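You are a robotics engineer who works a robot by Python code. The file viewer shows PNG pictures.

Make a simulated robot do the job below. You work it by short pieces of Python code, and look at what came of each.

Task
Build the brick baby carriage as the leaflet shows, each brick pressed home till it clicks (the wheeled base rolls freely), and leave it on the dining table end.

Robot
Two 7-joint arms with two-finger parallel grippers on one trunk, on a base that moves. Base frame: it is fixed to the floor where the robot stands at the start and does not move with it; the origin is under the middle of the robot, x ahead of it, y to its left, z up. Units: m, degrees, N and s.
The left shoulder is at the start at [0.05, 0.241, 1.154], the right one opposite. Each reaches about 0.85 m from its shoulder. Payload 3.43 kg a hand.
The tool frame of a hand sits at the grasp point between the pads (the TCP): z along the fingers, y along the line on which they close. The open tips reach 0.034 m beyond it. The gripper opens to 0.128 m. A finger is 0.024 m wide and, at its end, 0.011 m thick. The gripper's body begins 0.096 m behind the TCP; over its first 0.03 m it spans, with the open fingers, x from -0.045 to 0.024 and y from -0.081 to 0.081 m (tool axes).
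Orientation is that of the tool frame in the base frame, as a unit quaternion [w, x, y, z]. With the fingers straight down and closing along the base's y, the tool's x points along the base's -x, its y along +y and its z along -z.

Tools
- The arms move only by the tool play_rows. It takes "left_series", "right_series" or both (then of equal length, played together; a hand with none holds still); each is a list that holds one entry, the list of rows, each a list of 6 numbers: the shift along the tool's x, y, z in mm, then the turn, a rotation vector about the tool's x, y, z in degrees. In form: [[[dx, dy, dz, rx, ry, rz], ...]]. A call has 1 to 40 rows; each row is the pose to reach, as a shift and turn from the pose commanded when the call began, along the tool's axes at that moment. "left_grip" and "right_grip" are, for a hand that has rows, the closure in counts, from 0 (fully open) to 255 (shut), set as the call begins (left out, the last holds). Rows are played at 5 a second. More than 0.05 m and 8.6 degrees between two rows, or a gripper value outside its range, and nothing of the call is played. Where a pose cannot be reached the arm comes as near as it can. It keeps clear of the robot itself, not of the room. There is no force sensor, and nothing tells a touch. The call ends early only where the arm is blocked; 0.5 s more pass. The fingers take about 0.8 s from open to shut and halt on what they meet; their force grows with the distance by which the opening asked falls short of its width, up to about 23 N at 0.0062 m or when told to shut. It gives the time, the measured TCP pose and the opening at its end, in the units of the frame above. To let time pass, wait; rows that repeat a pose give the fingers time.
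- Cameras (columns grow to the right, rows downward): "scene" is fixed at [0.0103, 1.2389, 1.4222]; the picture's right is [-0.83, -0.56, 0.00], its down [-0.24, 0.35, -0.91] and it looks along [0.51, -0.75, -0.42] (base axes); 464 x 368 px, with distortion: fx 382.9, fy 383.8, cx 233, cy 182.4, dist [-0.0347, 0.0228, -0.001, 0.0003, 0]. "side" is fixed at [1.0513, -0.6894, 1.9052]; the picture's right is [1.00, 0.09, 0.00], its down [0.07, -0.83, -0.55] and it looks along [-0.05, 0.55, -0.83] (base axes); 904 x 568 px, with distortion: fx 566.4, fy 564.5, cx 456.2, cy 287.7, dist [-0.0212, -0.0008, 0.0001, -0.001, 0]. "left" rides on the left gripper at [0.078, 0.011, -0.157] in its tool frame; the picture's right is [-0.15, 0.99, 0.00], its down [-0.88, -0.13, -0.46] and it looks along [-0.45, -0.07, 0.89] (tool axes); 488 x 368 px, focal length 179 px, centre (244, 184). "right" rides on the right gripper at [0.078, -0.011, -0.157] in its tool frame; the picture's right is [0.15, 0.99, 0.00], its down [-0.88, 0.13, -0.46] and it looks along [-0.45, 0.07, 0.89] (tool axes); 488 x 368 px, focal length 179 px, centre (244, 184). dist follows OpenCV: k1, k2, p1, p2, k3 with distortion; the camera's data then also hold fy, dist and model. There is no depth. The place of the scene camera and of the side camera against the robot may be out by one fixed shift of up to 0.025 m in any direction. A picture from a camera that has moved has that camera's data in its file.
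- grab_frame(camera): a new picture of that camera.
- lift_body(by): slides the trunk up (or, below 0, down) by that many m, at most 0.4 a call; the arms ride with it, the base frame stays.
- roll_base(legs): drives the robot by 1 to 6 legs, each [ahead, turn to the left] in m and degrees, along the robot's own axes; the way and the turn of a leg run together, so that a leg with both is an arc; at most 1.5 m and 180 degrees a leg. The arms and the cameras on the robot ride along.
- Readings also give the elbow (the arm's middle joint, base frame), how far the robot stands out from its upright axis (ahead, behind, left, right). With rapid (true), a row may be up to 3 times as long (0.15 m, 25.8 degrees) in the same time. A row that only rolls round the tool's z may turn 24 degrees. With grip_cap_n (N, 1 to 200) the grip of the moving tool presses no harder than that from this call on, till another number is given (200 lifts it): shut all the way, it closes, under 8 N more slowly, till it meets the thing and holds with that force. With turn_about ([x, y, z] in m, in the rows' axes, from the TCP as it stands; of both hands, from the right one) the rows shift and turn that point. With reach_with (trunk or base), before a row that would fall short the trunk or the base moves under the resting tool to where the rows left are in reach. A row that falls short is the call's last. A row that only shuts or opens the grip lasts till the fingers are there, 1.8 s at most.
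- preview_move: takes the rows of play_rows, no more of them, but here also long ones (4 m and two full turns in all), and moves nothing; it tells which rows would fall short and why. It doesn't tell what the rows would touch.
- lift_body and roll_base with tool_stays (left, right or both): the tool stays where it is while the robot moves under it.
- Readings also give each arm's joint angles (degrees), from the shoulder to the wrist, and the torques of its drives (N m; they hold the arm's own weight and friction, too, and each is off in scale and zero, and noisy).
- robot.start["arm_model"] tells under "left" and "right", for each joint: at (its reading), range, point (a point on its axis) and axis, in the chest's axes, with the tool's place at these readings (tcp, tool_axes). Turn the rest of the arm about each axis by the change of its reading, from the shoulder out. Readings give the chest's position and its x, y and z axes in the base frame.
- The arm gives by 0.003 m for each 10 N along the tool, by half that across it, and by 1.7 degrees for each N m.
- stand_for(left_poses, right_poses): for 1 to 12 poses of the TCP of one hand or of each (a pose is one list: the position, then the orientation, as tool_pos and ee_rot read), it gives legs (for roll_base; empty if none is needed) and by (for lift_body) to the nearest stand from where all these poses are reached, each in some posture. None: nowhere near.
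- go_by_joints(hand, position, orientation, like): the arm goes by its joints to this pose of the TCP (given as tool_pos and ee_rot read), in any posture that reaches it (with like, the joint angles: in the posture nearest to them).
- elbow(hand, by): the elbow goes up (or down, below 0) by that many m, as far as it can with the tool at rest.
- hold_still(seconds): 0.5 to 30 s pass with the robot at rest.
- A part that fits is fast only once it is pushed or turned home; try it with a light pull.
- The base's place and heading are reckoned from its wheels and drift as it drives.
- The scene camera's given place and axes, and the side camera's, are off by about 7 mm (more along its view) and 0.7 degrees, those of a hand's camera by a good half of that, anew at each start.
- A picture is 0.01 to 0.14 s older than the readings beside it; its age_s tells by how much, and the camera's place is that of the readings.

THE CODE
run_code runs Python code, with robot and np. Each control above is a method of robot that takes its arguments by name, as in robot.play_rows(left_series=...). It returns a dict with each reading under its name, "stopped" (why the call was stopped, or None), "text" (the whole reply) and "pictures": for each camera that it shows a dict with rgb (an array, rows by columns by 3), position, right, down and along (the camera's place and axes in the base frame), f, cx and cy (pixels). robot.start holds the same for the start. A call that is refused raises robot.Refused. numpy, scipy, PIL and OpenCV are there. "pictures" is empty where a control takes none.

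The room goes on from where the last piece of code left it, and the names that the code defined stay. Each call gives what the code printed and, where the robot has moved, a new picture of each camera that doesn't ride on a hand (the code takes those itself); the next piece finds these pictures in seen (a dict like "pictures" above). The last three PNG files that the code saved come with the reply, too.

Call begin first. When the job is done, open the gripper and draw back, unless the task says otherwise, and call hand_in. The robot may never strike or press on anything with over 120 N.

Request:
begin()

```text
The code runs in /workdir/runs/start0.
time_s: 0.0
left_tool_pos: [0.4801, 0.3329, 1.0438]
left_ee_rot: [0.0, 0.0, 1.0, 0.0]
left_finger_gap: 0.1277
left_joint angles: [-39.7, 134.7, 38.6, 90.4, 123.1, -80.6, 26.7]
left_joint torques: [13.16, 5.06, 5.06, -3.11, 0.01, 0.0, -0.08]
left_elbow: [0.2082, 0.4538, 1.3169]
right_tool_pos: [0.4134, -0.1525, 1.0348]
right_ee_rot: [0.0, -0.001, 1.0, 0.0]
right_finger_gap: 0.128
right_joint angles: [92.7, 37.6, -71.4, 107.8, -81.4, 108.6, -108.1]
right_joint torques: [18.56, 0.3, 5.45, -0.63, -0.08, 0.06, 0.02]
right_elbow: [0.3059, -0.4178, 1.1732]
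trunk travel left (down, up): [-0.325, 0.076]
robot x, y, heading: [0.0039, 0.0026, 0.1]
stands out: [0.526, 0.28, 0.526, 0.481]
chest position: [0.0008, -0.0009, 1.154]
chest axes: [[1.0, 0.0, 0.0], [0.0, 1.0, 0.0], [0.0, 0.0, 1.0]]
at 0 s; pictures: scene, side
```

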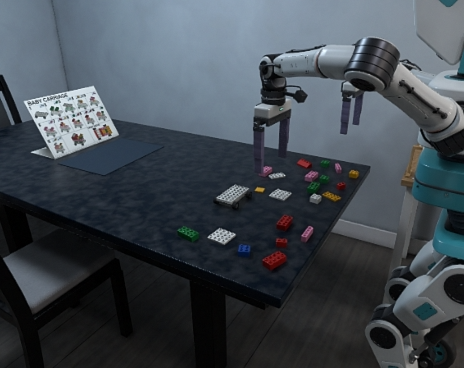

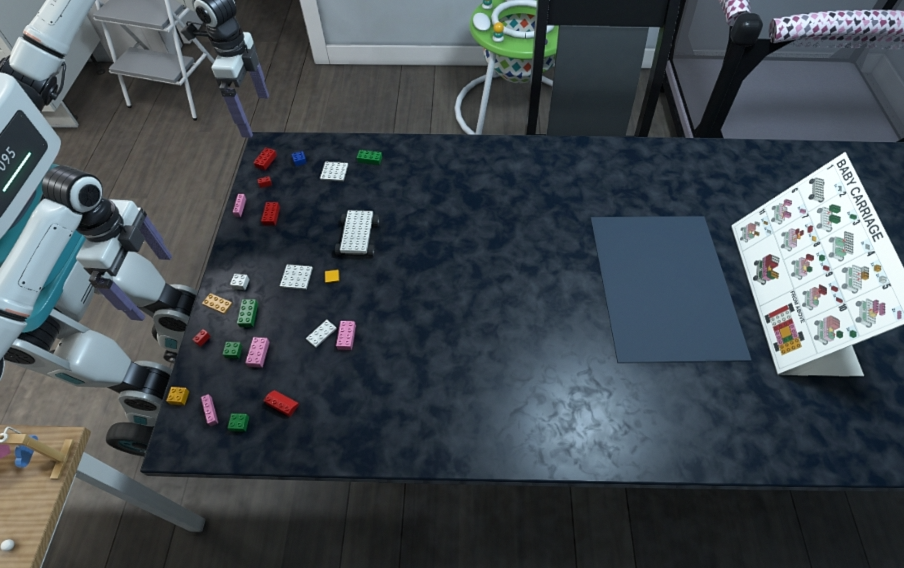

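```python
import cv2, json
from PIL import Image
print({k:v for k,v in robot.start.items() if k not in('pictures','text')})
for c,p in robot.start['pictures'].items():
    print(c,{k:v for k,v in p.items() if k!='rgb'})
def save(rgb,name,s=1):
    im=Image.fromarray(rgb)
    if s!=1: im=im.resize((int(im.width*s),int(im.height*s)),Image.LANCZOS)
    im.save(name)
for c in ['left','right']:
    r=robot.grab_frame(camera=c)
    p=r['pictures'][c]
    print({k:v for k,v in p.items() if k!='rgb'})
    save(p['rgb'],c+'.png',2)
s=robot.start['pictures']['side']['rgb']
save(s[140:390,720:904],'leaf.png',5)
```

```text
{'stopped': None, 'time_s': 0.0, 'left_tool_pos': [0.4801, 0.3329, 1.0438], 'left_ee_rot': [0.0, 0.0, 1.0, 0.0], 'left_finger_gap': 0.1277, 'left_joint angles': [-39.7, 134.7, 38.6, 90.4, 123.1, -80.6, 26.7], 'left_joint torques': [13.16, 5.06, 5.06, -3.11, 0.01, 0.0, -0.08], 'left_elbow': [0.2082, 0.4538, 1.3169], 'right_tool_pos': [0.4134, -0.1525, 1.0348], 'right_ee_rot': [0.0, -0.001, 1.0, 0.0], 'right_finger_gap': 0.128, 'right_joint angles': [92.7, 37.6, -71.4, 107.8, -81.4, 108.6, -108.1], 'right_joint torques': [18.56, 0.3, 5.45, -0.63, -0.08, 0.06, 0.02], 'right_elbow': [0.3059, -0.4178, 1.1732], 'trunk travel left (down, up)': [-0.325, 0.076], 'robot x, y, heading': [0.0039, 0.0026, 0.1], 'stands out': [0.526, 0.28, 0.526, 0.481], 'chest position': [0.0008, -0.0009, 1.154], 'chest axes': [[1.0, 0.0, 0.0], [0.0, 1.0, 0.0], [0.0, 0.0, 1.0]], 'arm_model': {'left': {'at': [-39.74, 134.68, 38.57, 90.38, 123.15, -80.64, 26.69], 'range': [[-66.0, 170.0], [-23.0, 147.0], [-147.0, 147.0], [2.0, 144.0], [-164.0, 164.0], [-115.0, 115.0], [-172.0, 172.0]], 'point': [[0.05, 0.1768, 0.0], [0.05, 0.2412, 0.0], [0.0918, 0.3073, 0.0503], [0.207, 0.4528, 0.1644], [0.3008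, 0.4244, 0.1596], [0.4806, 0.3341, 0.1265], [0.4807, 0.3341, 0.0715]], 'axis': [[0.0, -1.0, 0.0], [0.7689, 0.0, -0.6393], [-0.4495, -0.711, -0.5407], [0.124, 0.5497, -0.8261], [-0.8816, 0.4431, 0.1625], [-0.449, -0.8935, -0.0001], [-0.0002, 0.0, 1.0]], 'slides': [False, False, False, False, False, False, False], 'tcp': [0.4807, 0.3341, -0.1095], 'tool_axes': [[-1.0, -0.0002, -0.0002], [-0.0002, 1.0, 0.0], [0.0002, 0.0, -1.0]]}, 'right': {'at': [92.74, 37.63, -71.36, 107.76, -81.39, 108.6, -108.09], 'range': [[-66.0, 170.0], [-23.0, 147.0], [-147.0, 147.0], [2.0, 144.0], [-164.0, 164.0], [-115.0, 115.0], [-172.0, 172.0]], 'point': [[0.05, -0.1767, 0.0], [0.05, -0.2411, 0.0], [0.1236, -0.2979, 0.0035], [0.3065, -0.4154, 0.0187], [0.3533, -0.336, 0.0521], [0.4133, -0.1522, 0.1172], [0.4133, -0.1522, 0.0622]], 'axis': [[0.0, -1.0, 0.0], [0.0479, 0.0, -0.9989], [0.7911, -0.6105, 0.0379], [-0.2402, -0.2531, 0.9371], [0.2945, 0.9009, 0.3188], [-0.9505, 0.3107, 0.0], [0.0, -0.0001, -1.0]], 'slides': [False, False, False, False, False, False, False], 'tcp': [0.4133, -0.1522, -0.1188], 'tool_axes': [[-1.0, 0.0001, 0.0], [0.0001, 1.0, -0.0001], [0.0, -0.0001, -1.0]]}}}
scene {'position': array([0.0103, 1.2389, 1.4222]), 'right': array([-0.8292, -0.559 ,  0.    ]), 'down': array([-0.2362,  0.3503, -0.9064]), 'along': array([ 0.5066, -0.7515, -0.4225]), 'f': 382.9, 'cx': 233.0, 'cy': 182.4, 'fy': 383.8, 'dist': array([-0.0347,  0.0228, -0.001 ,  0.0003,  0.    ]), 'model': 'radial', 'age_s': 0.079}
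right {'position': array([ 0.335 , -0.1635,  1.1916]), 'right': array([-1.464e-01,  9.892e-01, -4.000e-04]), 'down': array([0.8809, 0.1306, 0.4551]), 'along': array([ 0.4502,  0.0663, -0.8904]), 'f': 178.8, 'cx': 244.0, 'cy': 184.0, 'age_s': 0.098}
left {'position': array([0.4029, 0.3443, 1.1996]), 'right': array([ 1.460e-01,  9.893e-01, -8.000e-04]), 'down': array([ 0.8804, -0.1295,  0.4562]), 'along': array([ 0.4512, -0.0673, -0.8899]), 'f': 178.8, 'cx': 244.0, 'cy': 184.0, 'age_s': 0.094}
side {'position': array([ 1.0513, -0.6894,  1.9052]), 'right': array([0.9964, 0.0853, 0.    ]), 'down': array([ 0.0711, -0.8309, -0.5518]), 'along': array([-0.0471,  0.5498, -0.834 ]), 'f': 566.4, 'cx': 456.2, 'cy': 287.7, 'fy': 564.5, 'dist': array([-0.0212, -0.0008,  0.0001, -0.001 ,  0.    ]), 'model': 'radial', 'age_s': 0.074}
{'position': array([0.4029, 0.3443, 1.1996]), 'right': array([ 1.460e-01,  9.893e-01, -8.000e-04]), 'down': array([ 0.8804, -0.1295,  0.4562]), 'along': array([ 0.4512, -0.0673, -0.8899]), 'f': 178.8, 'cx': 244.0, 'cy': 184.0, 'age_s': 0.094}
{'position': array([ 0.335 , -0.1635,  1.1916]), 'right': array([-1.464e-01,  9.892e-01, -4.000e-04]), 'down': array([0.8809, 0.1306, 0.4551]), 'along': array([ 0.4502,  0.0663, -0.8904]), 'f': 178.8, 'cx': 244.0, 'cy': 184.0, 'age_s': 0.098}
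at 0 s; pictures: left.png, right.png, leaf.png
```

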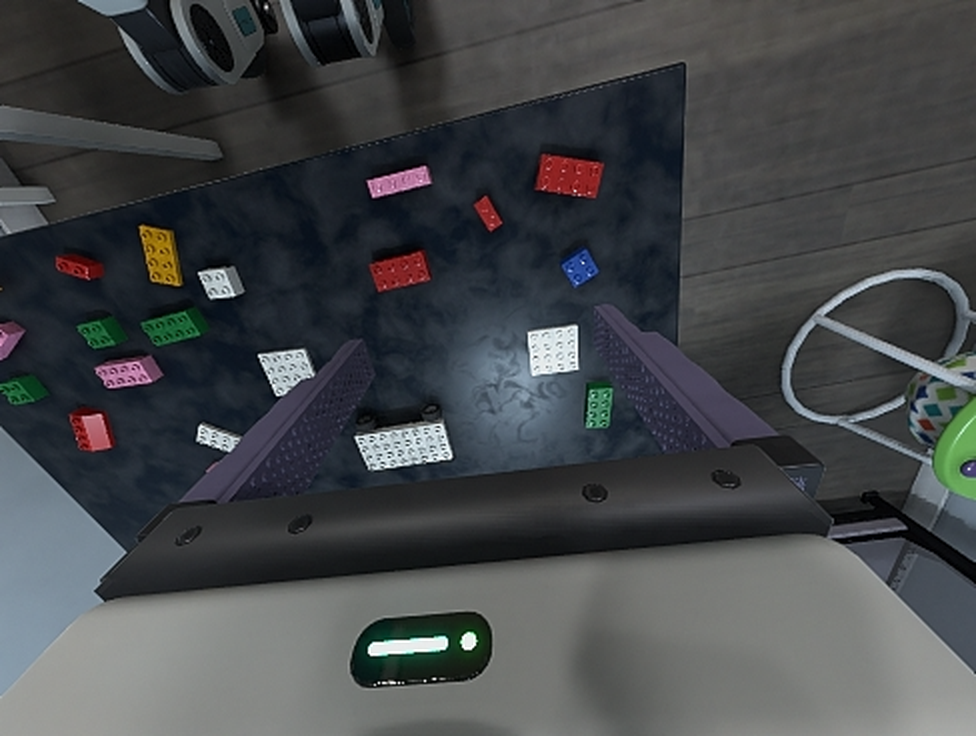

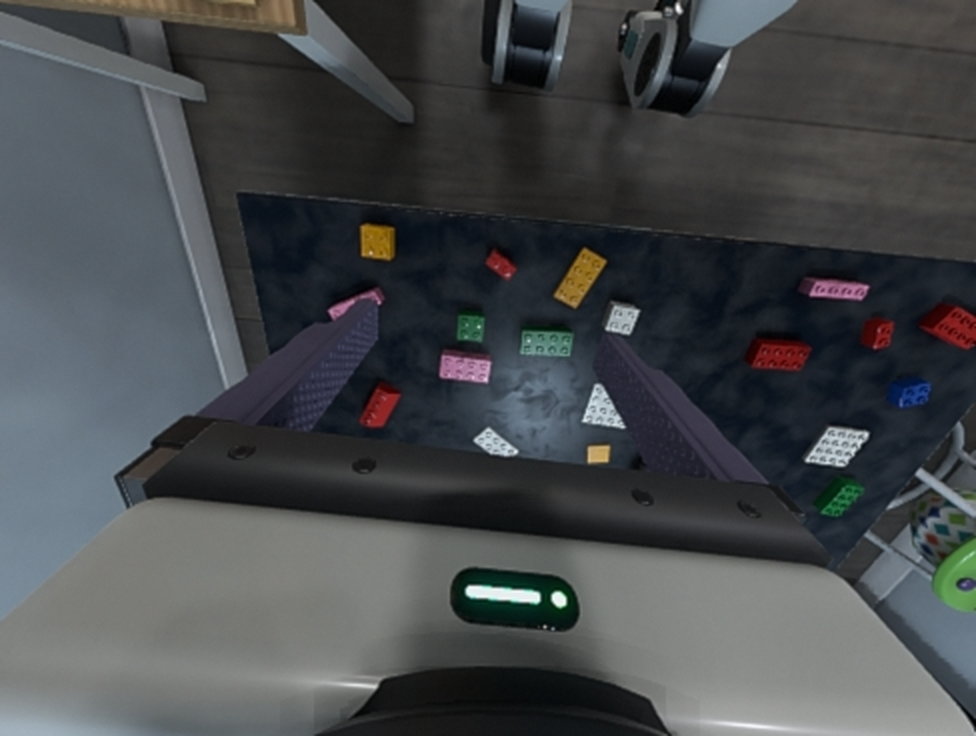

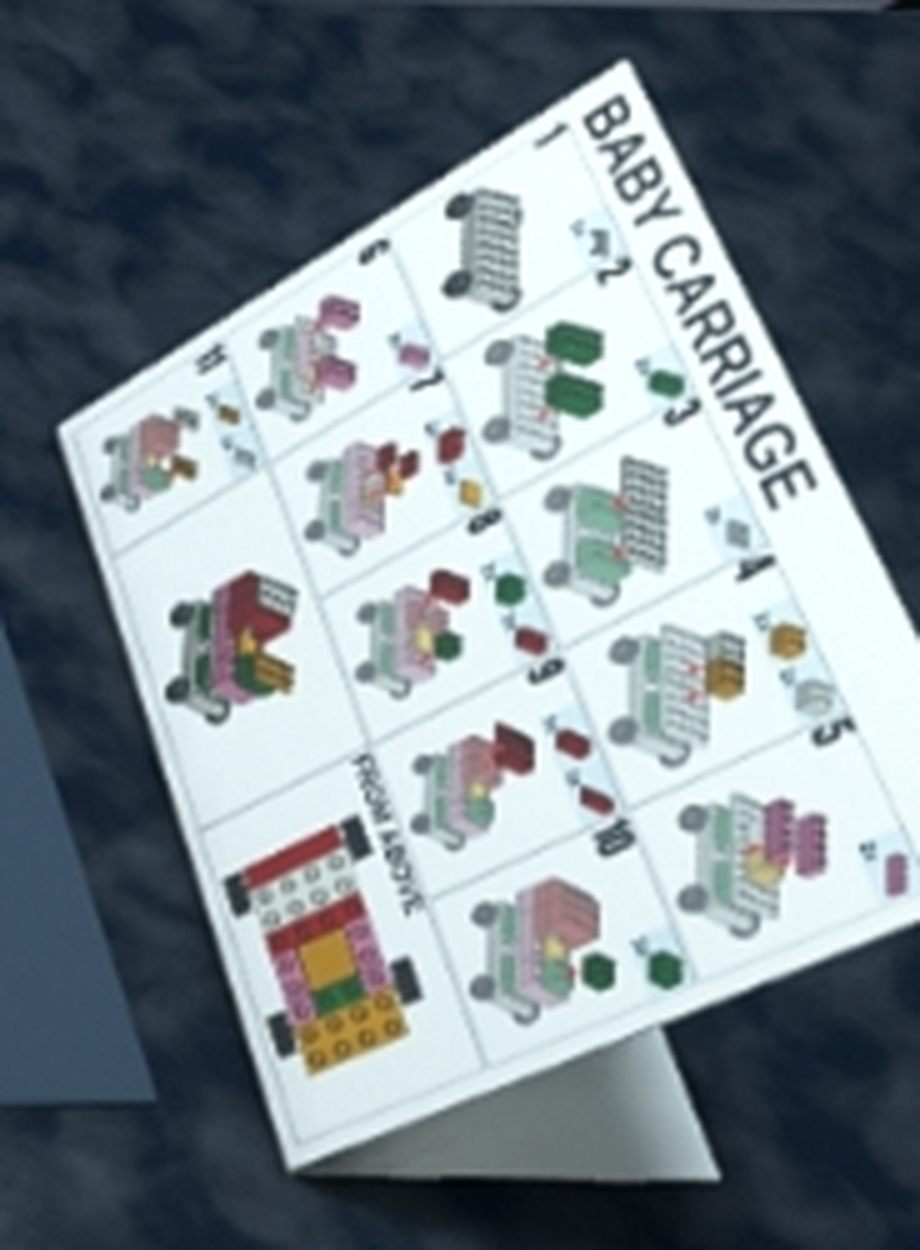

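```python
import time
from scipy.spatial.transform import Rotation as Rot
from scipy.optimize import least_squares
def ray(p,u,v):
    fx=p['f'];fy=p.get('fy',fx)
    if 'dist' in p:
        K=np.array([[fx,0,p['cx']],[0,fy,p['cy']],[0,0,1]])
        x,y=cv2.undistortPoints(np.array([[[u,v]]],float),K,np.array(p['dist'],float))[0,0]
    else: x,y=(u-p['cx'])/fx,(v-p['cy'])/fy
    d=np.array(p['along'])+x*np.array(p['right'])+y*np.array(p['down'])
    return np.array(p['position'],float),d/np.linalg.norm(d)
def onz(p,u,v,z):
    o,d=ray(p,u,v); return o+d*(z-o[2])/d[2]
def tri(obs):
    A=np.zeros((3,3));b=np.zeros(3)
    rs=[ray(*o) for o in obs]
    for o,d in rs:
        M=np.eye(3)-np.outer(d,d);A+=M;b+=M@o
    X=np.linalg.solve(A,b)
    return X,[np.linalg.norm(np.cross(X-o,d)) for o,d in rs]
def proj(p,X):
    X=np.atleast_2d(X)-np.array(p['position'])
    c=np.stack([X@p['right'],X@p['down'],X@p['along']],1)
    x,y=c[:,0]/c[:,2],c[:,1]/c[:,2]
    if 'dist' in p:
        k1,k2,p1,p2,k3=p['dist'];r2=x*x+y*y;f=1+k1*r2+k2*r2*r2+k3*r2**3
        x,y=x*f+2*p1*x*y+p2*(r2+2*x*x),y*f+p1*(r2+2*y*y)+2*p2*x*y
    return np.stack([p['cx']+p['f']*x,p['cy']+p.get('fy',p['f'])*y],1)
P=robot.start['pictures'];sc,sd,L0,R0=P['scene'],P['side'],P['left'],P['right']
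print('blue',tri([(sc,244,249),(sd,298,157),(L0,290,134),(R0,455,196)]))
print('tablecorner L',tri([(sc,281,301),(sd,248,132),(L0,342.5,31.5)]))
print('tablecorner R',tri([(sc,370,166),(sd,141,471),(R0,118.5,96.5)]))
print('leaf TL',tri([(sc,23,101),(sd,845,152)]))
print('leaf BL',tri([(sc,55,158),(sd,732,225)]))
print('leaf BR',tri([(sc,119,134),(sd,778,373)]))
save(sc['rgb'][70:190,10:140],'leaf2.png',7)
```

```text
blue (array([0.50382848, 0.44626787, 0.77454896]), [np.float64(0.00242501322680391), np.float64(0.011203805939282243), np.float64(0.008483817686836887), np.float64(0.00599215429741733)])
tablecorner L (array([0.32419859, 0.55872415, 0.75620367]), [np.float64(0.004037892025964208), np.float64(0.009631788762167973), np.float64(0.00983347990872667)])
tablecorner R (array([ 0.38750647, -0.43096271,  0.75810209]), [np.float64(0.0017007949903185425), np.float64(0.005184569938609537), np.float64(0.005408308478476795)])
leaf TL (array([1.83232772, 0.31915543, 1.02247042]), [np.float64(0.011457416746615998), np.float64(0.011457416746616387)])
leaf BL (array([1.68006487, 0.30835364, 0.76436107]), [np.float64(0.01240570207701908), np.float64(0.012405702077019364)])
leaf BR (array([ 1.7061239 , -0.11102119,  0.76492321]), [np.float64(0.00999869138509979), np.float64(0.009998691385099876)])
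at 0 s; pictures: leaf2.png
```

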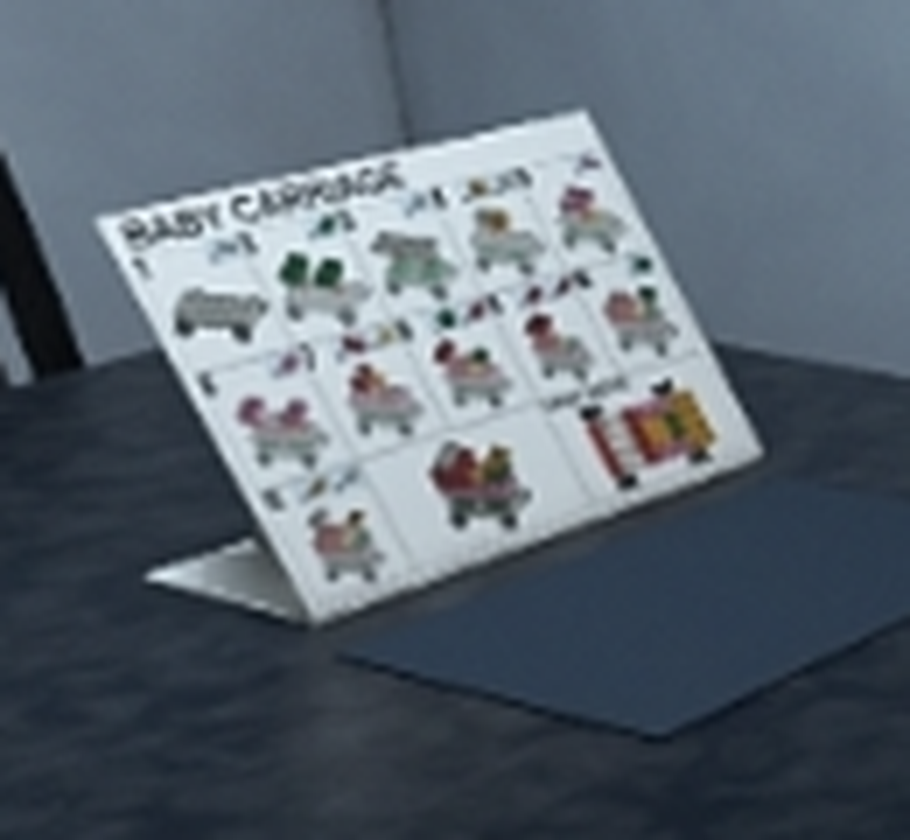

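```python
s=sd['rgb']
src=np.float32([[845.2,151.3],[731.3,225.2],[777.5,373.6],[0,0]])
# leaflet corners in 3D
TL=tri([(sc,23.3,100.7),(sd,845.2,151.3)])[0];BL=tri([(sc,54.5,159),(sd,731.3,225.2)])[0];BR=tri([(sc,118.7,134.5),(sd,777.5,373.6)])[0]
TR=TL+BR-BL
print(TL,BL,BR,TR,np.linalg.norm(TL-BL),np.linalg.norm(BR-BL),proj(sd,TR))
tr=proj(sd,TR)[0]+ (src[2]-proj(sd,BR)[0])
src[3]=tr
W,H=1680,1188
M=cv2.getPerspectiveTransform(src,np.float32([[0,0],[0,H],[W,H],[W,0]]))
out=cv2.warpPerspective(s,M,(W,H),flags=cv2.INTER_LANCZOS4)
save(out,'rect.png')
```

```text
[1.83103933 0.31844478 1.02440254] [1.68063806 0.31147812 0.76002205] [ 1.70740753 -0.11024418  0.76150906] [ 1.85780879 -0.10327752  1.02588955] 0.30424680793111547 0.4225736771676668 [[922.81467933 318.02292933]]
at 0 s; pictures: rect.png
```

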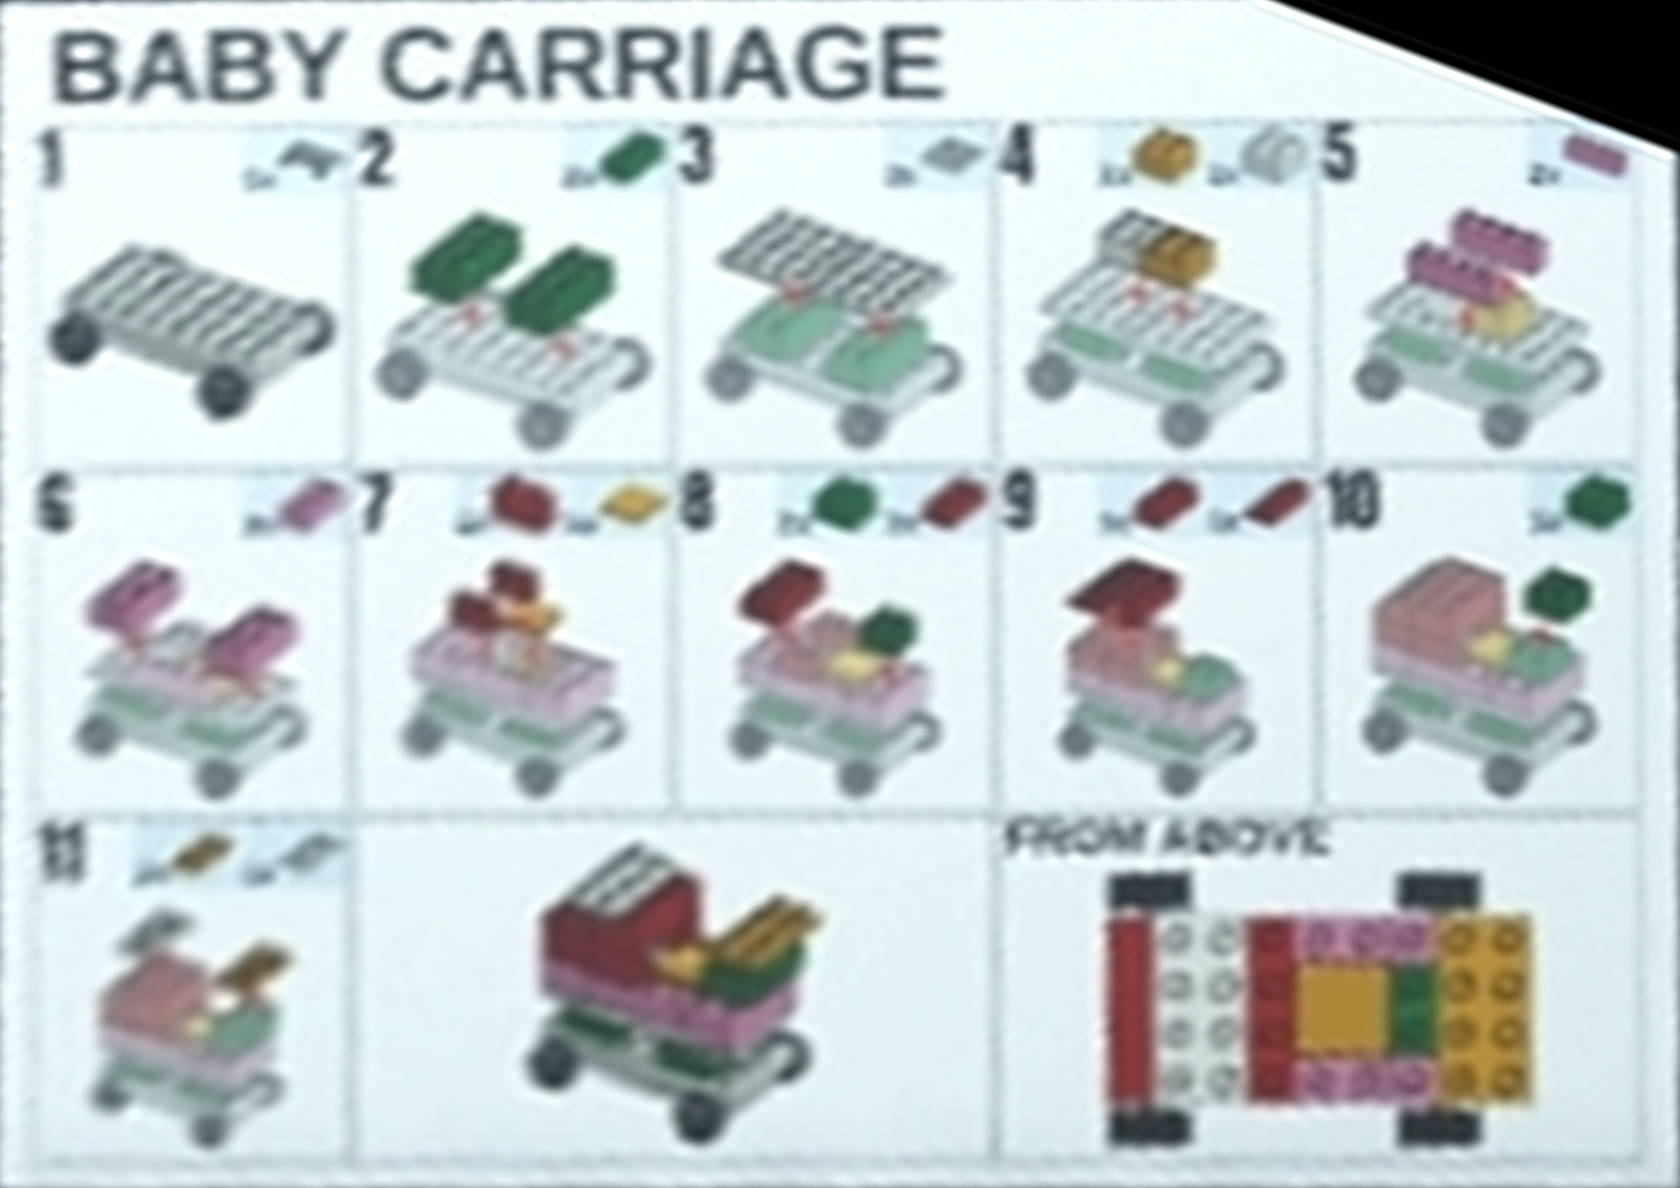

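```python
import pickle,os
def q2R(q): return Rot.from_quat([q[1],q[2],q[3],q[0]]).as_matrix()
def R2q(R):
    q=Rot.from_matrix(R).as_quat(); return [q[3],q[0],q[1],q[2]]
RD=np.diag([-1.,1,-1])
def Rz(a): return Rot.from_euler('z',a,degrees=True).as_matrix()
def Rx(a): return Rot.from_euler('x',a,degrees=True).as_matrix()
def Ry(a): return Rot.from_euler('y',a,degrees=True).as_matrix()
def Rdown(yaw,tilt=0,roll=0): return Rz(yaw)@RD@Ry(tilt)@Rx(roll)
last=dict(robot.start)
cmd={h:(np.array(last[h+'_tool_pos']),RD.copy()) for h in('left','right')}
def meas(h,r=None):
    r=r or last
    return np.array(r[h+'_tool_pos']),q2R(r[h+'_ee_rot'])
def mkrows(h,pos,R,step=0.03,astep=7,n=None):
    p0,R0_=cmd[h]
    d=R0_.T@(np.array(pos)-p0); rv=Rot.from_matrix(R0_.T@R).as_rotvec(degrees=True)
    if n is None: n=max(1,int(np.ceil(np.linalg.norm(d)/step)),int(np.ceil(np.linalg.norm(rv)/astep)))
    return [list(np.r_[d*1000*k/n,rv*k/n]) for k in range(1,n+1)]
def move(h,pos=None,R=None,grip=None,step=0.03,astep=7,hold=0,quiet=False,**kw):
    global last
    if pos is None: pos=cmd[h][0]
    if R is None: R=cmd[h][1]
    pos=np.array(pos,float)
    rows=mkrows(h,pos,R,step,astep)
    if len(rows)+hold>40:
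        p0,R0_=cmd[h]
        Rm=R0_@Rot.from_rotvec(Rot.from_matrix(R0_.T@R).as_rotvec()/2).as_matrix()
        r=move(h,(p0+pos)/2,Rm,grip,step,astep,0,True,**kw)
        if r['stopped']: return r
        return move(h,pos,R,grip,step,astep,hold,quiet,**kw)
    rows+= [rows[-1]]*hold
    a={h+'_series':[[[float(x) for x in r] for r in rows]]}
    if grip is not None: a[h+'_grip']=int(grip)
    r=robot.play_rows(**a,**kw); last=r
    cmd[h]=(pos,R.copy())
    pm,Rm=meas(h)
    e=(pm-pos)*1000; ea=Rot.from_matrix(Rm@R.T).as_rotvec(degrees=True)
    if not quiet or r['stopped'] or np.linalg.norm(e)>4:
        print(h,'at',pm,'err',e.round(1),ea.round(2),'gap',r[h+'_finger_gap'],'stop',r['stopped'])
    if r['stopped']: print(r['text'])
    return r
def preview(h,pos,R):
    rows=mkrows(h,pos,R,0.05,8.5)
    if len(rows)>40: rows=mkrows(h,pos,R,n=40)
    return robot.preview_move(**{h+'_series':[[[float(x) for x in r] for r in rows]]})['text']
shots=[]
def shot(c,tag=''):
    global last
    r=robot.grab_frame(camera=c); p=dict(r['pictures'][c]); p['cam']=c;p['tag']=tag
    if c in('left','right'):
        if c+'_tool_pos' in r: last=r
        p['tp'],p['tR']=meas(c); p['gap']=last[c+'_finger_gap']; p['cmd']=cmd[c]; p['q']=last[c+'_joint angles'];p['chest']=last['chest position']
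    p['id']=len(shots);shots.append(p); return p
print(preview('left',[0.58,0.30,0.90],Rdown(0)))
r=move('left',[0.58,0.30,0.90],Rdown(0))
print(r['text'])
p=shot('left');save(p['rgb'],'a.png',3)
print(p['tR'].T@(p['position']-p['tp']), p['tR'].T@p['along'])
```

```text
left hand would fall short: row 4 (row 4: joint 1, 2 at its end (1 is at the shoulder); short by 0.019 m and 0.0 degrees; another posture of the arm reaches the last pose; with reach_with the robot looks for a place from which the rows are in reach)
left at [0.5697 0.3063 0.9155] err [-10.3   6.3  15.5] [0. 0. 0.] gap 0.1277 stop None
time_s: 1.7
left_tool_pos: [0.5697, 0.3063, 0.9155]
left_ee_rot: [0.0, 0.0, 1.0, 0.0]
left_finger_gap: 0.1277
left_joint angles: [-66.6, 147.0, 44.1, 69.5, 121.7, -69.0, 22.4]
left_joint torques: [17.61, 1.58, 4.35, -2.84, -0.1, 0.13, -0.06]
left_elbow: [0.3005, 0.398, 1.2462]
left hand out of reach, approached as far as the arm can: row 6 (row 6: joint 1, 2 at its end (1 is at the shoulder); short by 0.019 m and 0.0 degrees)
right_tool_pos: [0.4132, -0.1525, 1.0348]
right_ee_rot: [0.0, -0.001, 1.0, 0.0]
right_finger_gap: 0.128
right_joint angles: [92.6, 37.7, -71.4, 107.9, -81.5, 108.5, -108.1]
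right_joint torques: [18.15, 0.76, 5.55, -0.82, -0.09, 0.04, 0.02]
right_elbow: [0.3056, -0.4173, 1.1742]
left joints allow a turn about the tool's z of: [190.0, -150.0]
trunk travel left (down, up): [-0.325, 0.076]
robot x, y, heading: [0.0039, 0.0026, 0.1]
stands out: [0.615, 0.28, 0.47, 0.482]
chest position: [-0.0001, 0.0005, 1.1545]
chest axes: [[1.0, 0.0, 0.0002], [0.0, 1.0, 0.0001], [-0.0002, -0.0001, 1.0]]
[ 0.0767  0.0118 -0.156 ] [-0.4516 -0.066   0.8898]
at 2 s; pictures: scene, side, a.png
```

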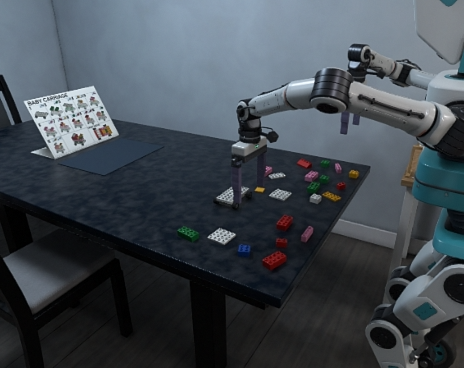

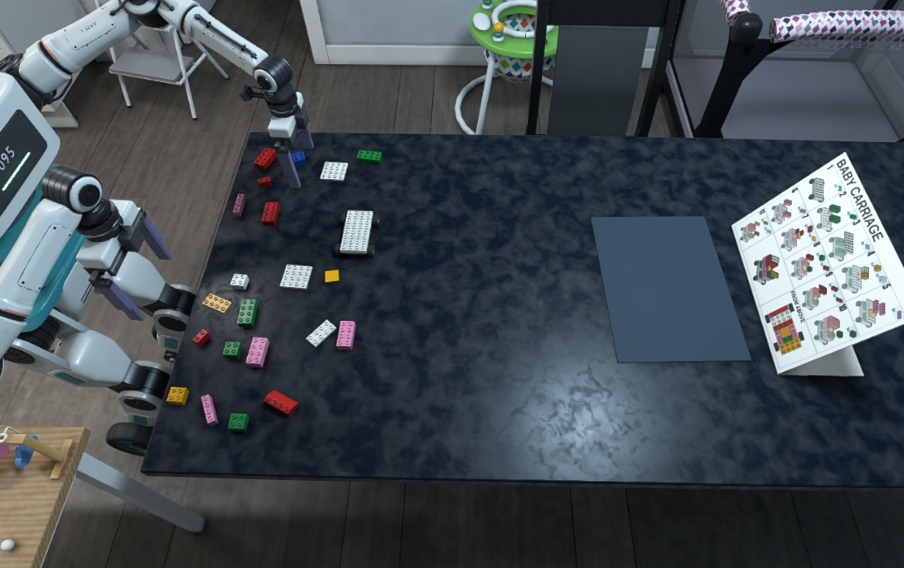

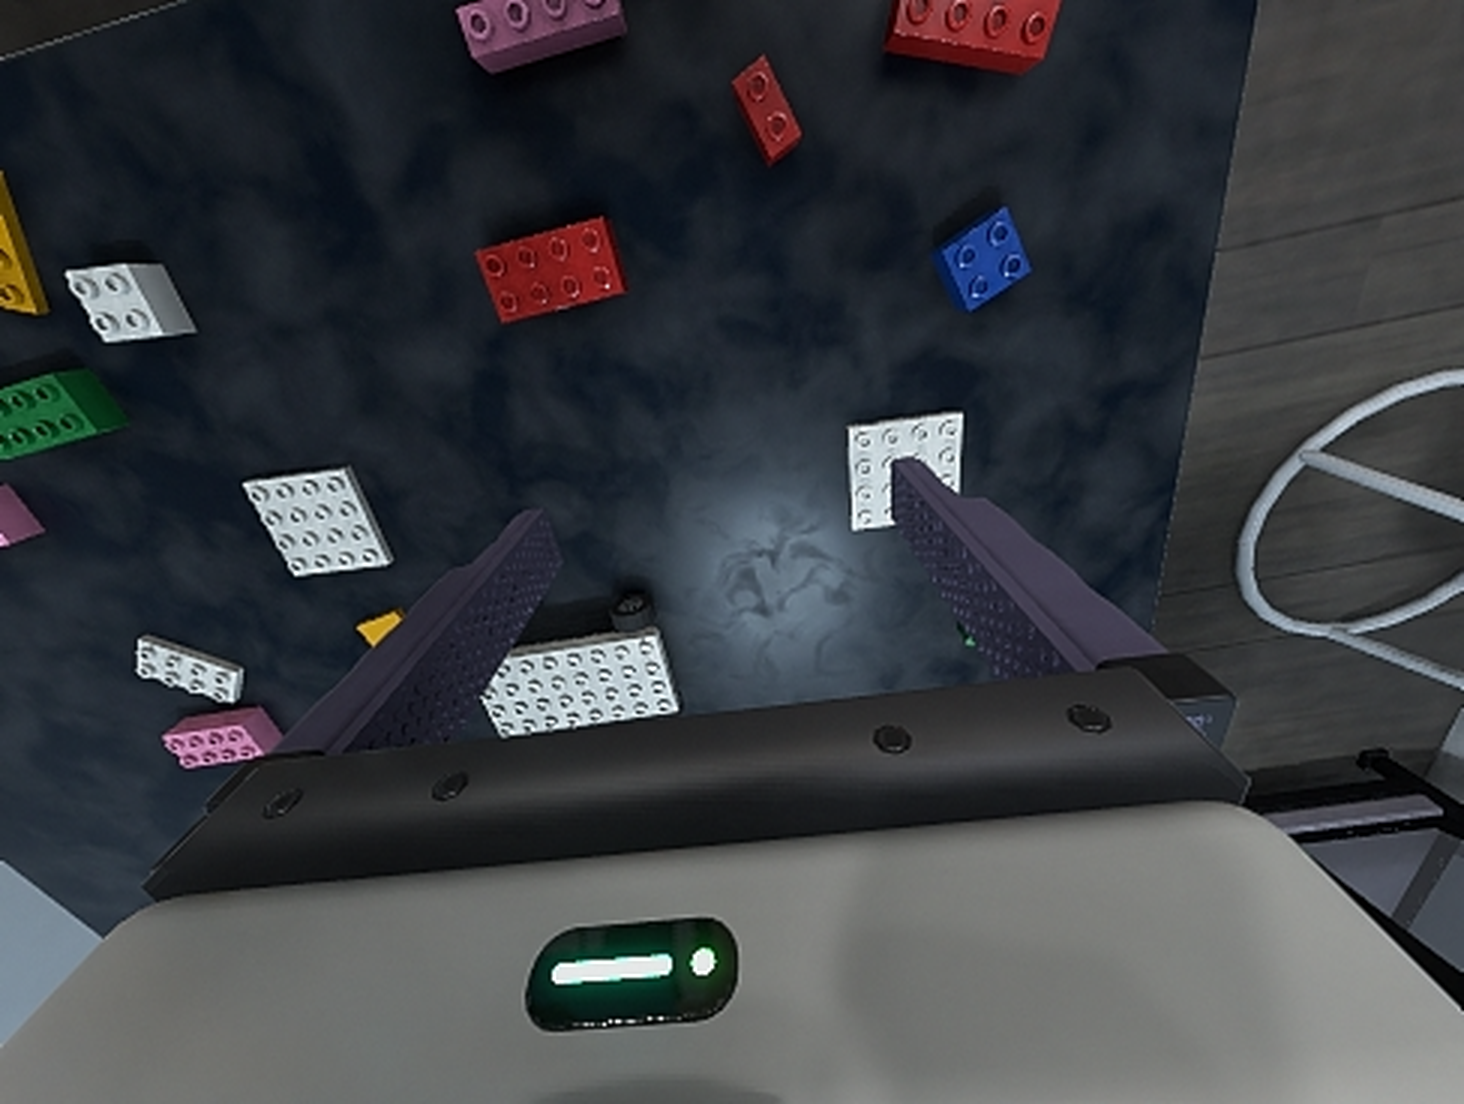

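```python
AM=robot.start['arm_model']
def fk(h,q,full=False):
    m=AM[h];T=np.eye(4);pts=[]
    for i in range(7):
        R=Rot.from_rotvec(np.array(m['axis'][i])/np.linalg.norm(m['axis'][i])*np.radians(q[i]-m['at'][i])).as_matrix();p=np.array(m['point'][i])
        A=np.eye(4);A[:3,:3]=R;A[:3,3]=p-R@p
        pts.append(T[:3,:3]@p+T[:3,3])
        T=T@A
    pos=T[:3,:3]@np.array(m['tcp'])+T[:3,3]; R=T[:3,:3]@np.array(m['tool_axes']).T
    return (pos,R,np.array(pts)) if full else (pos,R)
print(fk('left',last['left_joint angles']))
for sg in [(1,1,-1,1,-1,1,-1),(1,1,1,1,1,1,1),(1,1,-1,1,1,-1,1)]:
    q=np.array(last['right_joint angles'])*sg
    print(q,[x.round(3) for x in fk('left',q)])
cmd['left']=(meas('left')[0],RD.copy())
r=move('left',[0.5,0.32,1.03])
```

```text
(array([ 0.56969081,  0.30597009, -0.24097402]), array([[-9.99999106e-01,  2.30317130e-04, -1.34698230e-03],
       [ 2.29915803e-04,  9.99999949e-01,  2.98055962e-04],
       [ 1.34705088e-03,  2.97785991e-04, -9.99999068e-01]]))
[ 92.6  37.7  71.4 107.9  81.5 108.5 108.1] [array([ 0.06 ,  0.609, -0.136]), array([[-0.253, -0.967,  0.034],
       [-0.967,  0.252, -0.044],
       [ 0.034, -0.044, -0.998]])]
[  92.6   37.7  -71.4  107.9  -81.5  108.5 -108.1] [array([ 0.413,  0.152, -0.12 ]), array([[-1.,  0., -0.],
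       [ 0.,  1.,  0.],
       [ 0.,  0., -1.]])]
[  92.6   37.7   71.4  107.9  -81.5 -108.5 -108.1] [array([ 0.098,  0.663, -0.128]), array([[-0.801, -0.566,  0.194],
       [-0.537,  0.823,  0.184],
       [-0.263,  0.043, -0.964]])]
left at [0.4987 0.3196 1.0306] err [-1.3 -0.4  0.6] [0. 0. 0.] gap 0.1277 stop None
at 3 s; pictures: scene, side
```

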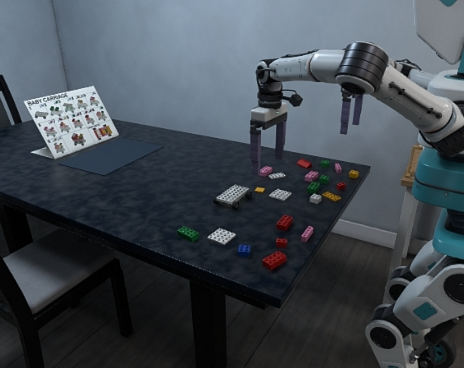

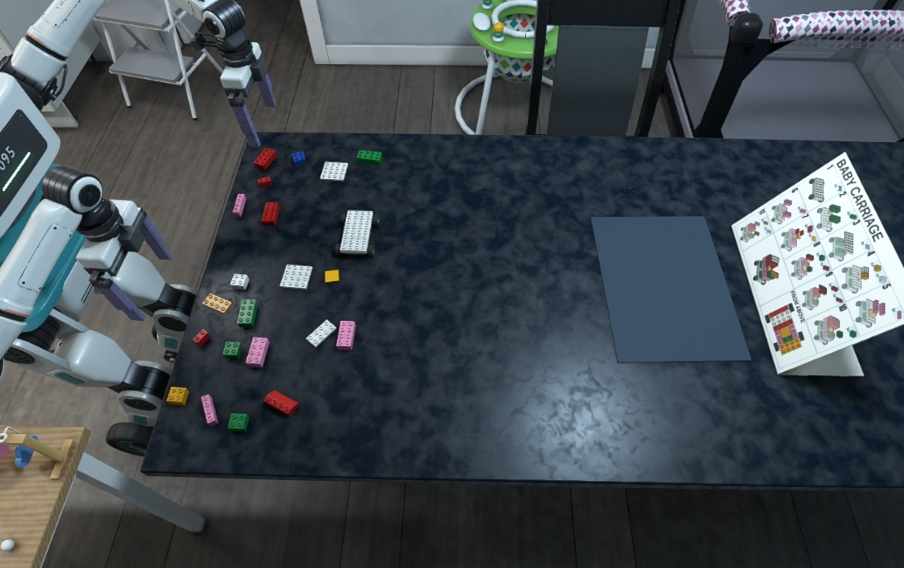

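```python
def gj(h,pos,R,like=None):
    global last
    kw={} if like is None else {'like':[float(x) for x in like]}
    r=robot.go_by_joints(hand=h,position=[float(x) for x in pos],orientation=[float(x) for x in R2q(R)],**kw);last=r
    cmd[h]=(np.array(pos,float),R.copy());print(r['text']);return r
r=gj('left',[0.47,0.30,1.03],RD,[92.6,37.7,-71.4,107.9,-81.5,108.5,-108.1])
```

```text
time_s: 10.0
left_tool_pos: [0.4688, 0.301, 1.0304]
left_ee_rot: [0.0, -0.001, 1.0, -0.001]
left_finger_gap: 0.1277
left_joint angles: [110.0, 54.7, -97.3, 96.0, -77.4, 97.7, -138.5]
left_joint torques: [13.89, -1.9, 6.23, -0.87, -0.05, -0.04, -0.04]
left_elbow: [0.2348, 0.4828, 1.2195]
right_tool_pos: [0.4133, -0.1526, 1.0347]
right_ee_rot: [0.0, -0.001, 1.0, 0.0]
right_finger_gap: 0.128
right_joint angles: [92.4, 37.7, -71.5, 108.0, -81.7, 108.3, -108.1]
right_joint torques: [19.16, 0.54, 5.64, -0.73, -0.09, 0.08, 0.04]
right_elbow: [0.3081, -0.418, 1.1759]
trunk travel left (down, up): [-0.325, 0.076]
robot x, y, heading: [0.0039, 0.0026, 0.1]
stands out: [0.518, 0.28, 0.548, 0.482]
chest position: [-0.0007, -0.0002, 1.1567]
chest axes: [[1.0, 0.0, 0.0001], [0.0, 1.0, 0.0001], [-0.0001, -0.0001, 1.0]]
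at 10 s; pictures: scene, side
```

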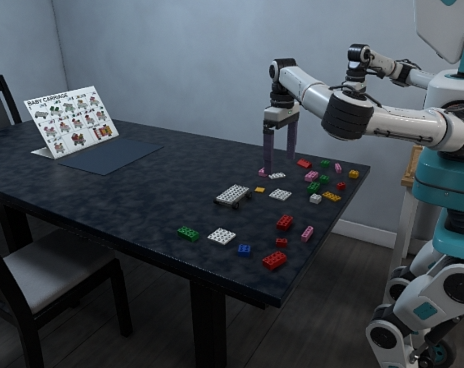

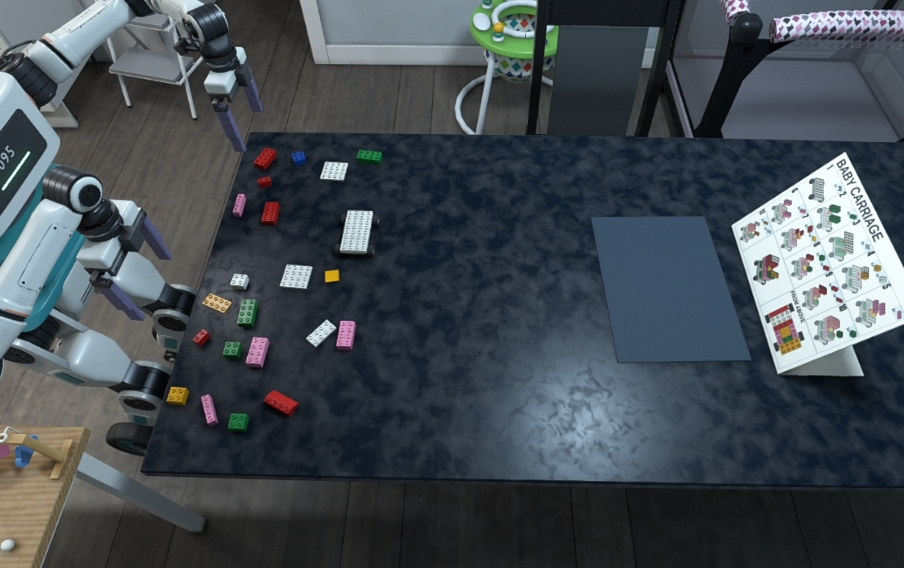

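```python
def montage(ps,name,s=1.5,cols=3,crop=(0,0,488,270)):
    ims=[]
    for p in ps:
        im=np.ascontiguousarray(p['rgb'][crop[1]:crop[3],crop[0]:crop[2]])
        im=cv2.resize(im,None,fx=s,fy=s,interpolation=cv2.INTER_CUBIC)
        cv2.putText(im,str(p['id']),(5,20),0,0.7,(255,255,0),2);ims.append(im)
    while len(ims)%cols: ims.append(np.zeros_like(ims[0]))
    Image.fromarray(np.vstack([np.hstack(ims[i:i+cols]) for i in range(0,len(ims),cols)])).save(name)
poses=[([0.52,0.36,0.90],0),([0.50,0.30,0.85],0),([0.60,0.42,0.85],0),([0.66,0.40,0.86],-30),([0.66,0.20,0.86],-30),([0.66,0.2,0.85],0),([0.60,0.12,0.86],-50),([0.55,0.15,0.87],-90),([0.55,0.35,0.87],-80),([0.55,0.40,0.87],25),([0.6,0.25,0.95],0)]
ps=[]
for pos,yaw in poses:
    t=preview('left',pos,Rdown(yaw))
    if 'short' in t: print(pos,yaw,t); continue
    r=move('left',pos,Rdown(yaw),hold=2)
    p=shot('left','cal');ps.append(p)
    print('   ',p['q'],(p['tR'].T@(p['position']-p['tp'])*1000).round(1),p['chest'])
montage(ps,'a.png',1.3)
```

```text
left at [0.519  0.3618 0.8999] err [-1.   1.8 -0.1] [-0.11  0.    0.11] gap 0.1277 stop None
    [97.0, 54.4, -103.7, 82.8, -84.9, 82.6, -152.3] [  77.7   10.9 -157.2] [-0.0001, -0.0008, 1.1549]
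left at [0.4999 0.2998 0.8486] err [-0.1 -0.2 -1.4] [0.   0.   0.11] gap 0.1277 stop None
    [91.6, 50.7, -104.9, 90.3, -89.1, 76.4, -140.4] [  77.5   10.7 -156.6] [-0.0002, -0.0007, 1.155]
[0.6, 0.42, 0.85] 0 left hand would fall short: row 4 (row 4: joint 7 at its end (1 is at the shoulder); short by 0.01 m and 0.0 degrees; another posture of the arm reaches the last pose; with reach_with the robot looks for a place from which the rows are in reach)
[0.66, 0.4, 0.86] -30 left hand would fall short: row 2, 3, 4 (row 2: joint 7 at its end (1 is at the shoulder); short by 0.006 m and 1.0 degrees; no clear posture reaches the last pose from here; it does with the base 0.1 m ahead and 0.0 to the left; it does with the tool turned by [26.0, -15.0, 0.0] degrees about the base axes; with reach_with the robot looks for a place from which the rows are in reach)
[0.66, 0.2, 0.86] -30 left hand would fall short: row 3, 4 (row 3: joint 7 at its end (1 is at the shoulder); short by 0.011 m and 2.0 degrees; the last pose is in reach with the trunk moved by -0.05 m; with reach_with the robot looks for a place from which the rows are in reach)
[0.66, 0.2, 0.85] 0 left hand would fall short: row 4 (row 4: joint 7 at its end (1 is at the shoulder); short by 0.003 m and 0.0 degrees; the last pose is in reach with the trunk moved by -0.05 m; with reach_with the robot looks for a place from which the rows are in reach)
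[0.6, 0.12, 0.86] -50 left hand would fall short: row 5, 6 (row 5: joint 7 at its end (1 is at the shoulder); short by 0.027 m and 7.0 degrees; another posture of the arm reaches the last pose; with reach_with the robot looks for a place from which the rows are in reach)
[0.55, 0.15, 0.87] -90 left hand would fall short: row 5, 6, 7, 8, 9, 10, 11 (row 5: joint 7 at its end (1 is at the shoulder); short by 0.006 m and 4.0 degrees; another posture of the arm reaches the last pose; with reach_with the robot looks for a place from which the rows are in reach)
[0.55, 0.35, 0.87] -80 left hand would fall short: row 4, 5, 6, 7, 8, 9, 10 (row 4: joint 7 at its end (1 is at the shoulder); short by 0.005 m and 5.0 degrees; another posture of the arm reaches the last pose; with reach_with the robot looks for a place from which the rows are in reach)
left at [0.5477 0.3998 0.8707] err [-2.3 -0.2  0.7] [0.11 0.02 0.07] gap 0.1277 stop None
    [91.7, 50.9, -103.0, 69.0, -84.7, 79.7, -137.4] [  77.    12.  -156.8] [-0.0005, -0.0004, 1.1589]
left at [0.5995 0.2472 0.9502] err [-0.5 -2.8  0.2] [ 0.11  0.23 -0.11] gap 0.1277 stop None
    [96.7, 29.3, -97.9, 58.7, -82.6, 89.3, -151.1] [  77.1   12.2 -156.1] [-0.0006, -0.0005, 1.1589]
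at 17 s; pictures: scene, side, a.png
```

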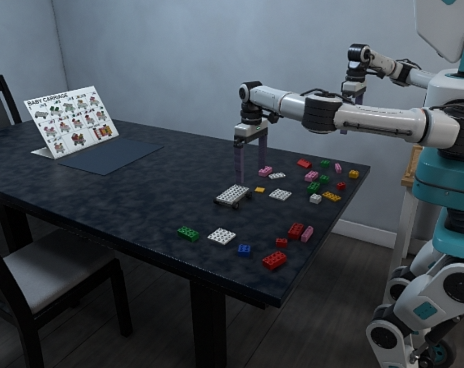

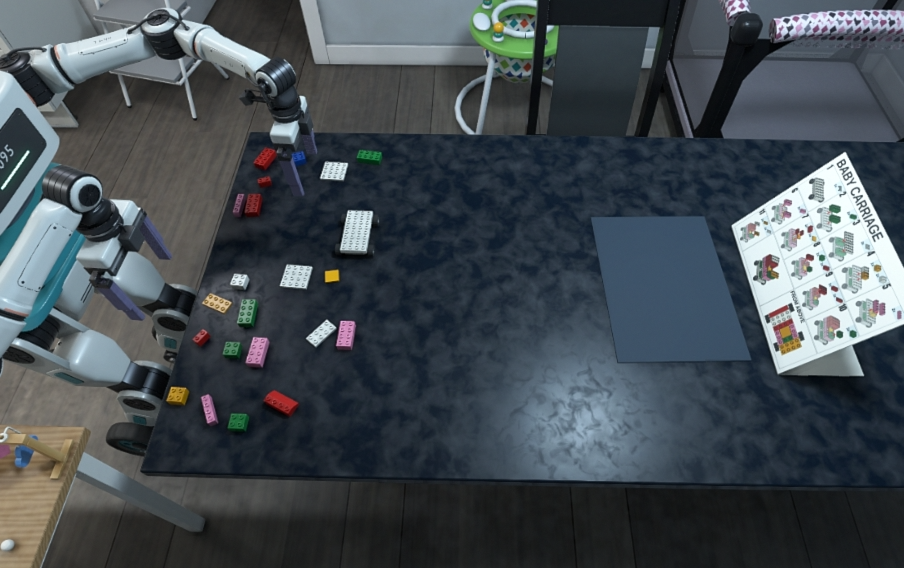

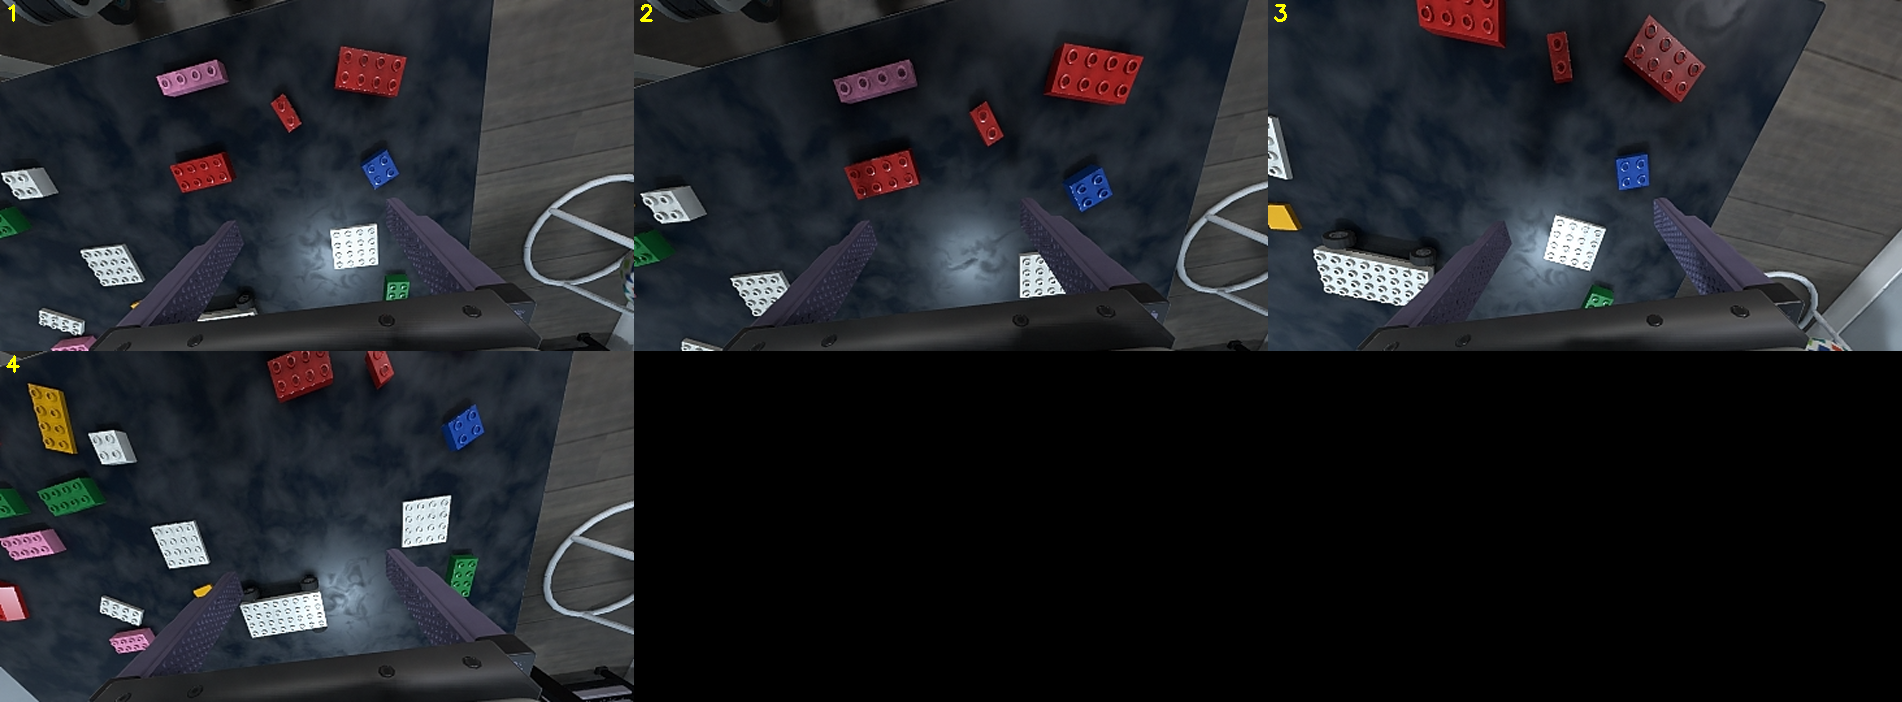

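```python
s1,s2,s3,s4=shots[1:5]
save(np.hstack([s2['rgb'][:270],s3['rgb'][:270]]),'a.png',2)
S=seen['side']
save(np.hstack([sd['rgb'][130:260,215:390],S['rgb'][130:260,215:390]]),'b.png',5)
print('blue',tri([(s1,380/1.3,168/1.3),(s2,(1090-634)/1.3,188/1.3),(s3,(1633-1268)/1.3,171/1.3),(s4,465/1.3,(425-351)/1.3)]))
print('plate',tri([(s1,355/1.3,246/1.3),(s3,(1576-1268)/1.3,243/1.3),(s4,427/1.3,(521-351)/1.3)]))
print('red old',onz(sd,270,211,0.778),'new',onz(sd,253,203,0.778))
print('wheel',onz(sd,153,437,0.1),onz(sd,195,300,0.2), tri([(sc,385,335),(sd,180,305)]))
print('leg',onz(sc,207,368,0.25))
```

```text
blue (array([0.50149507, 0.43824279, 0.7773859 ]), [np.float64(0.0003287788493330022), np.float64(0.0003827169374280677), np.float64(0.002073669427571205), np.float64(0.0016349884149419373)])
plate (array([0.60720274, 0.40448951, 0.76775405]), [np.float64(0.001714205053734217), np.float64(0.0016165997697021436), np.float64(0.00010063978279324674)])
red old [0.47958477 0.25359738 0.778     ] new [0.42686418 0.27742289 0.778     ]
wheel [ 0.01195394 -0.1691827   0.1       ] [0.0304326  0.30258262 0.2       ] (array([0.1130404 , 0.16059812, 0.40608338]), [np.float64(1.86912967327673e-05), np.float64(1.8691296732799615e-05)])
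leg [0.61796005 0.50364979 0.25      ]
at 17 s; pictures: a.png, b.png
```

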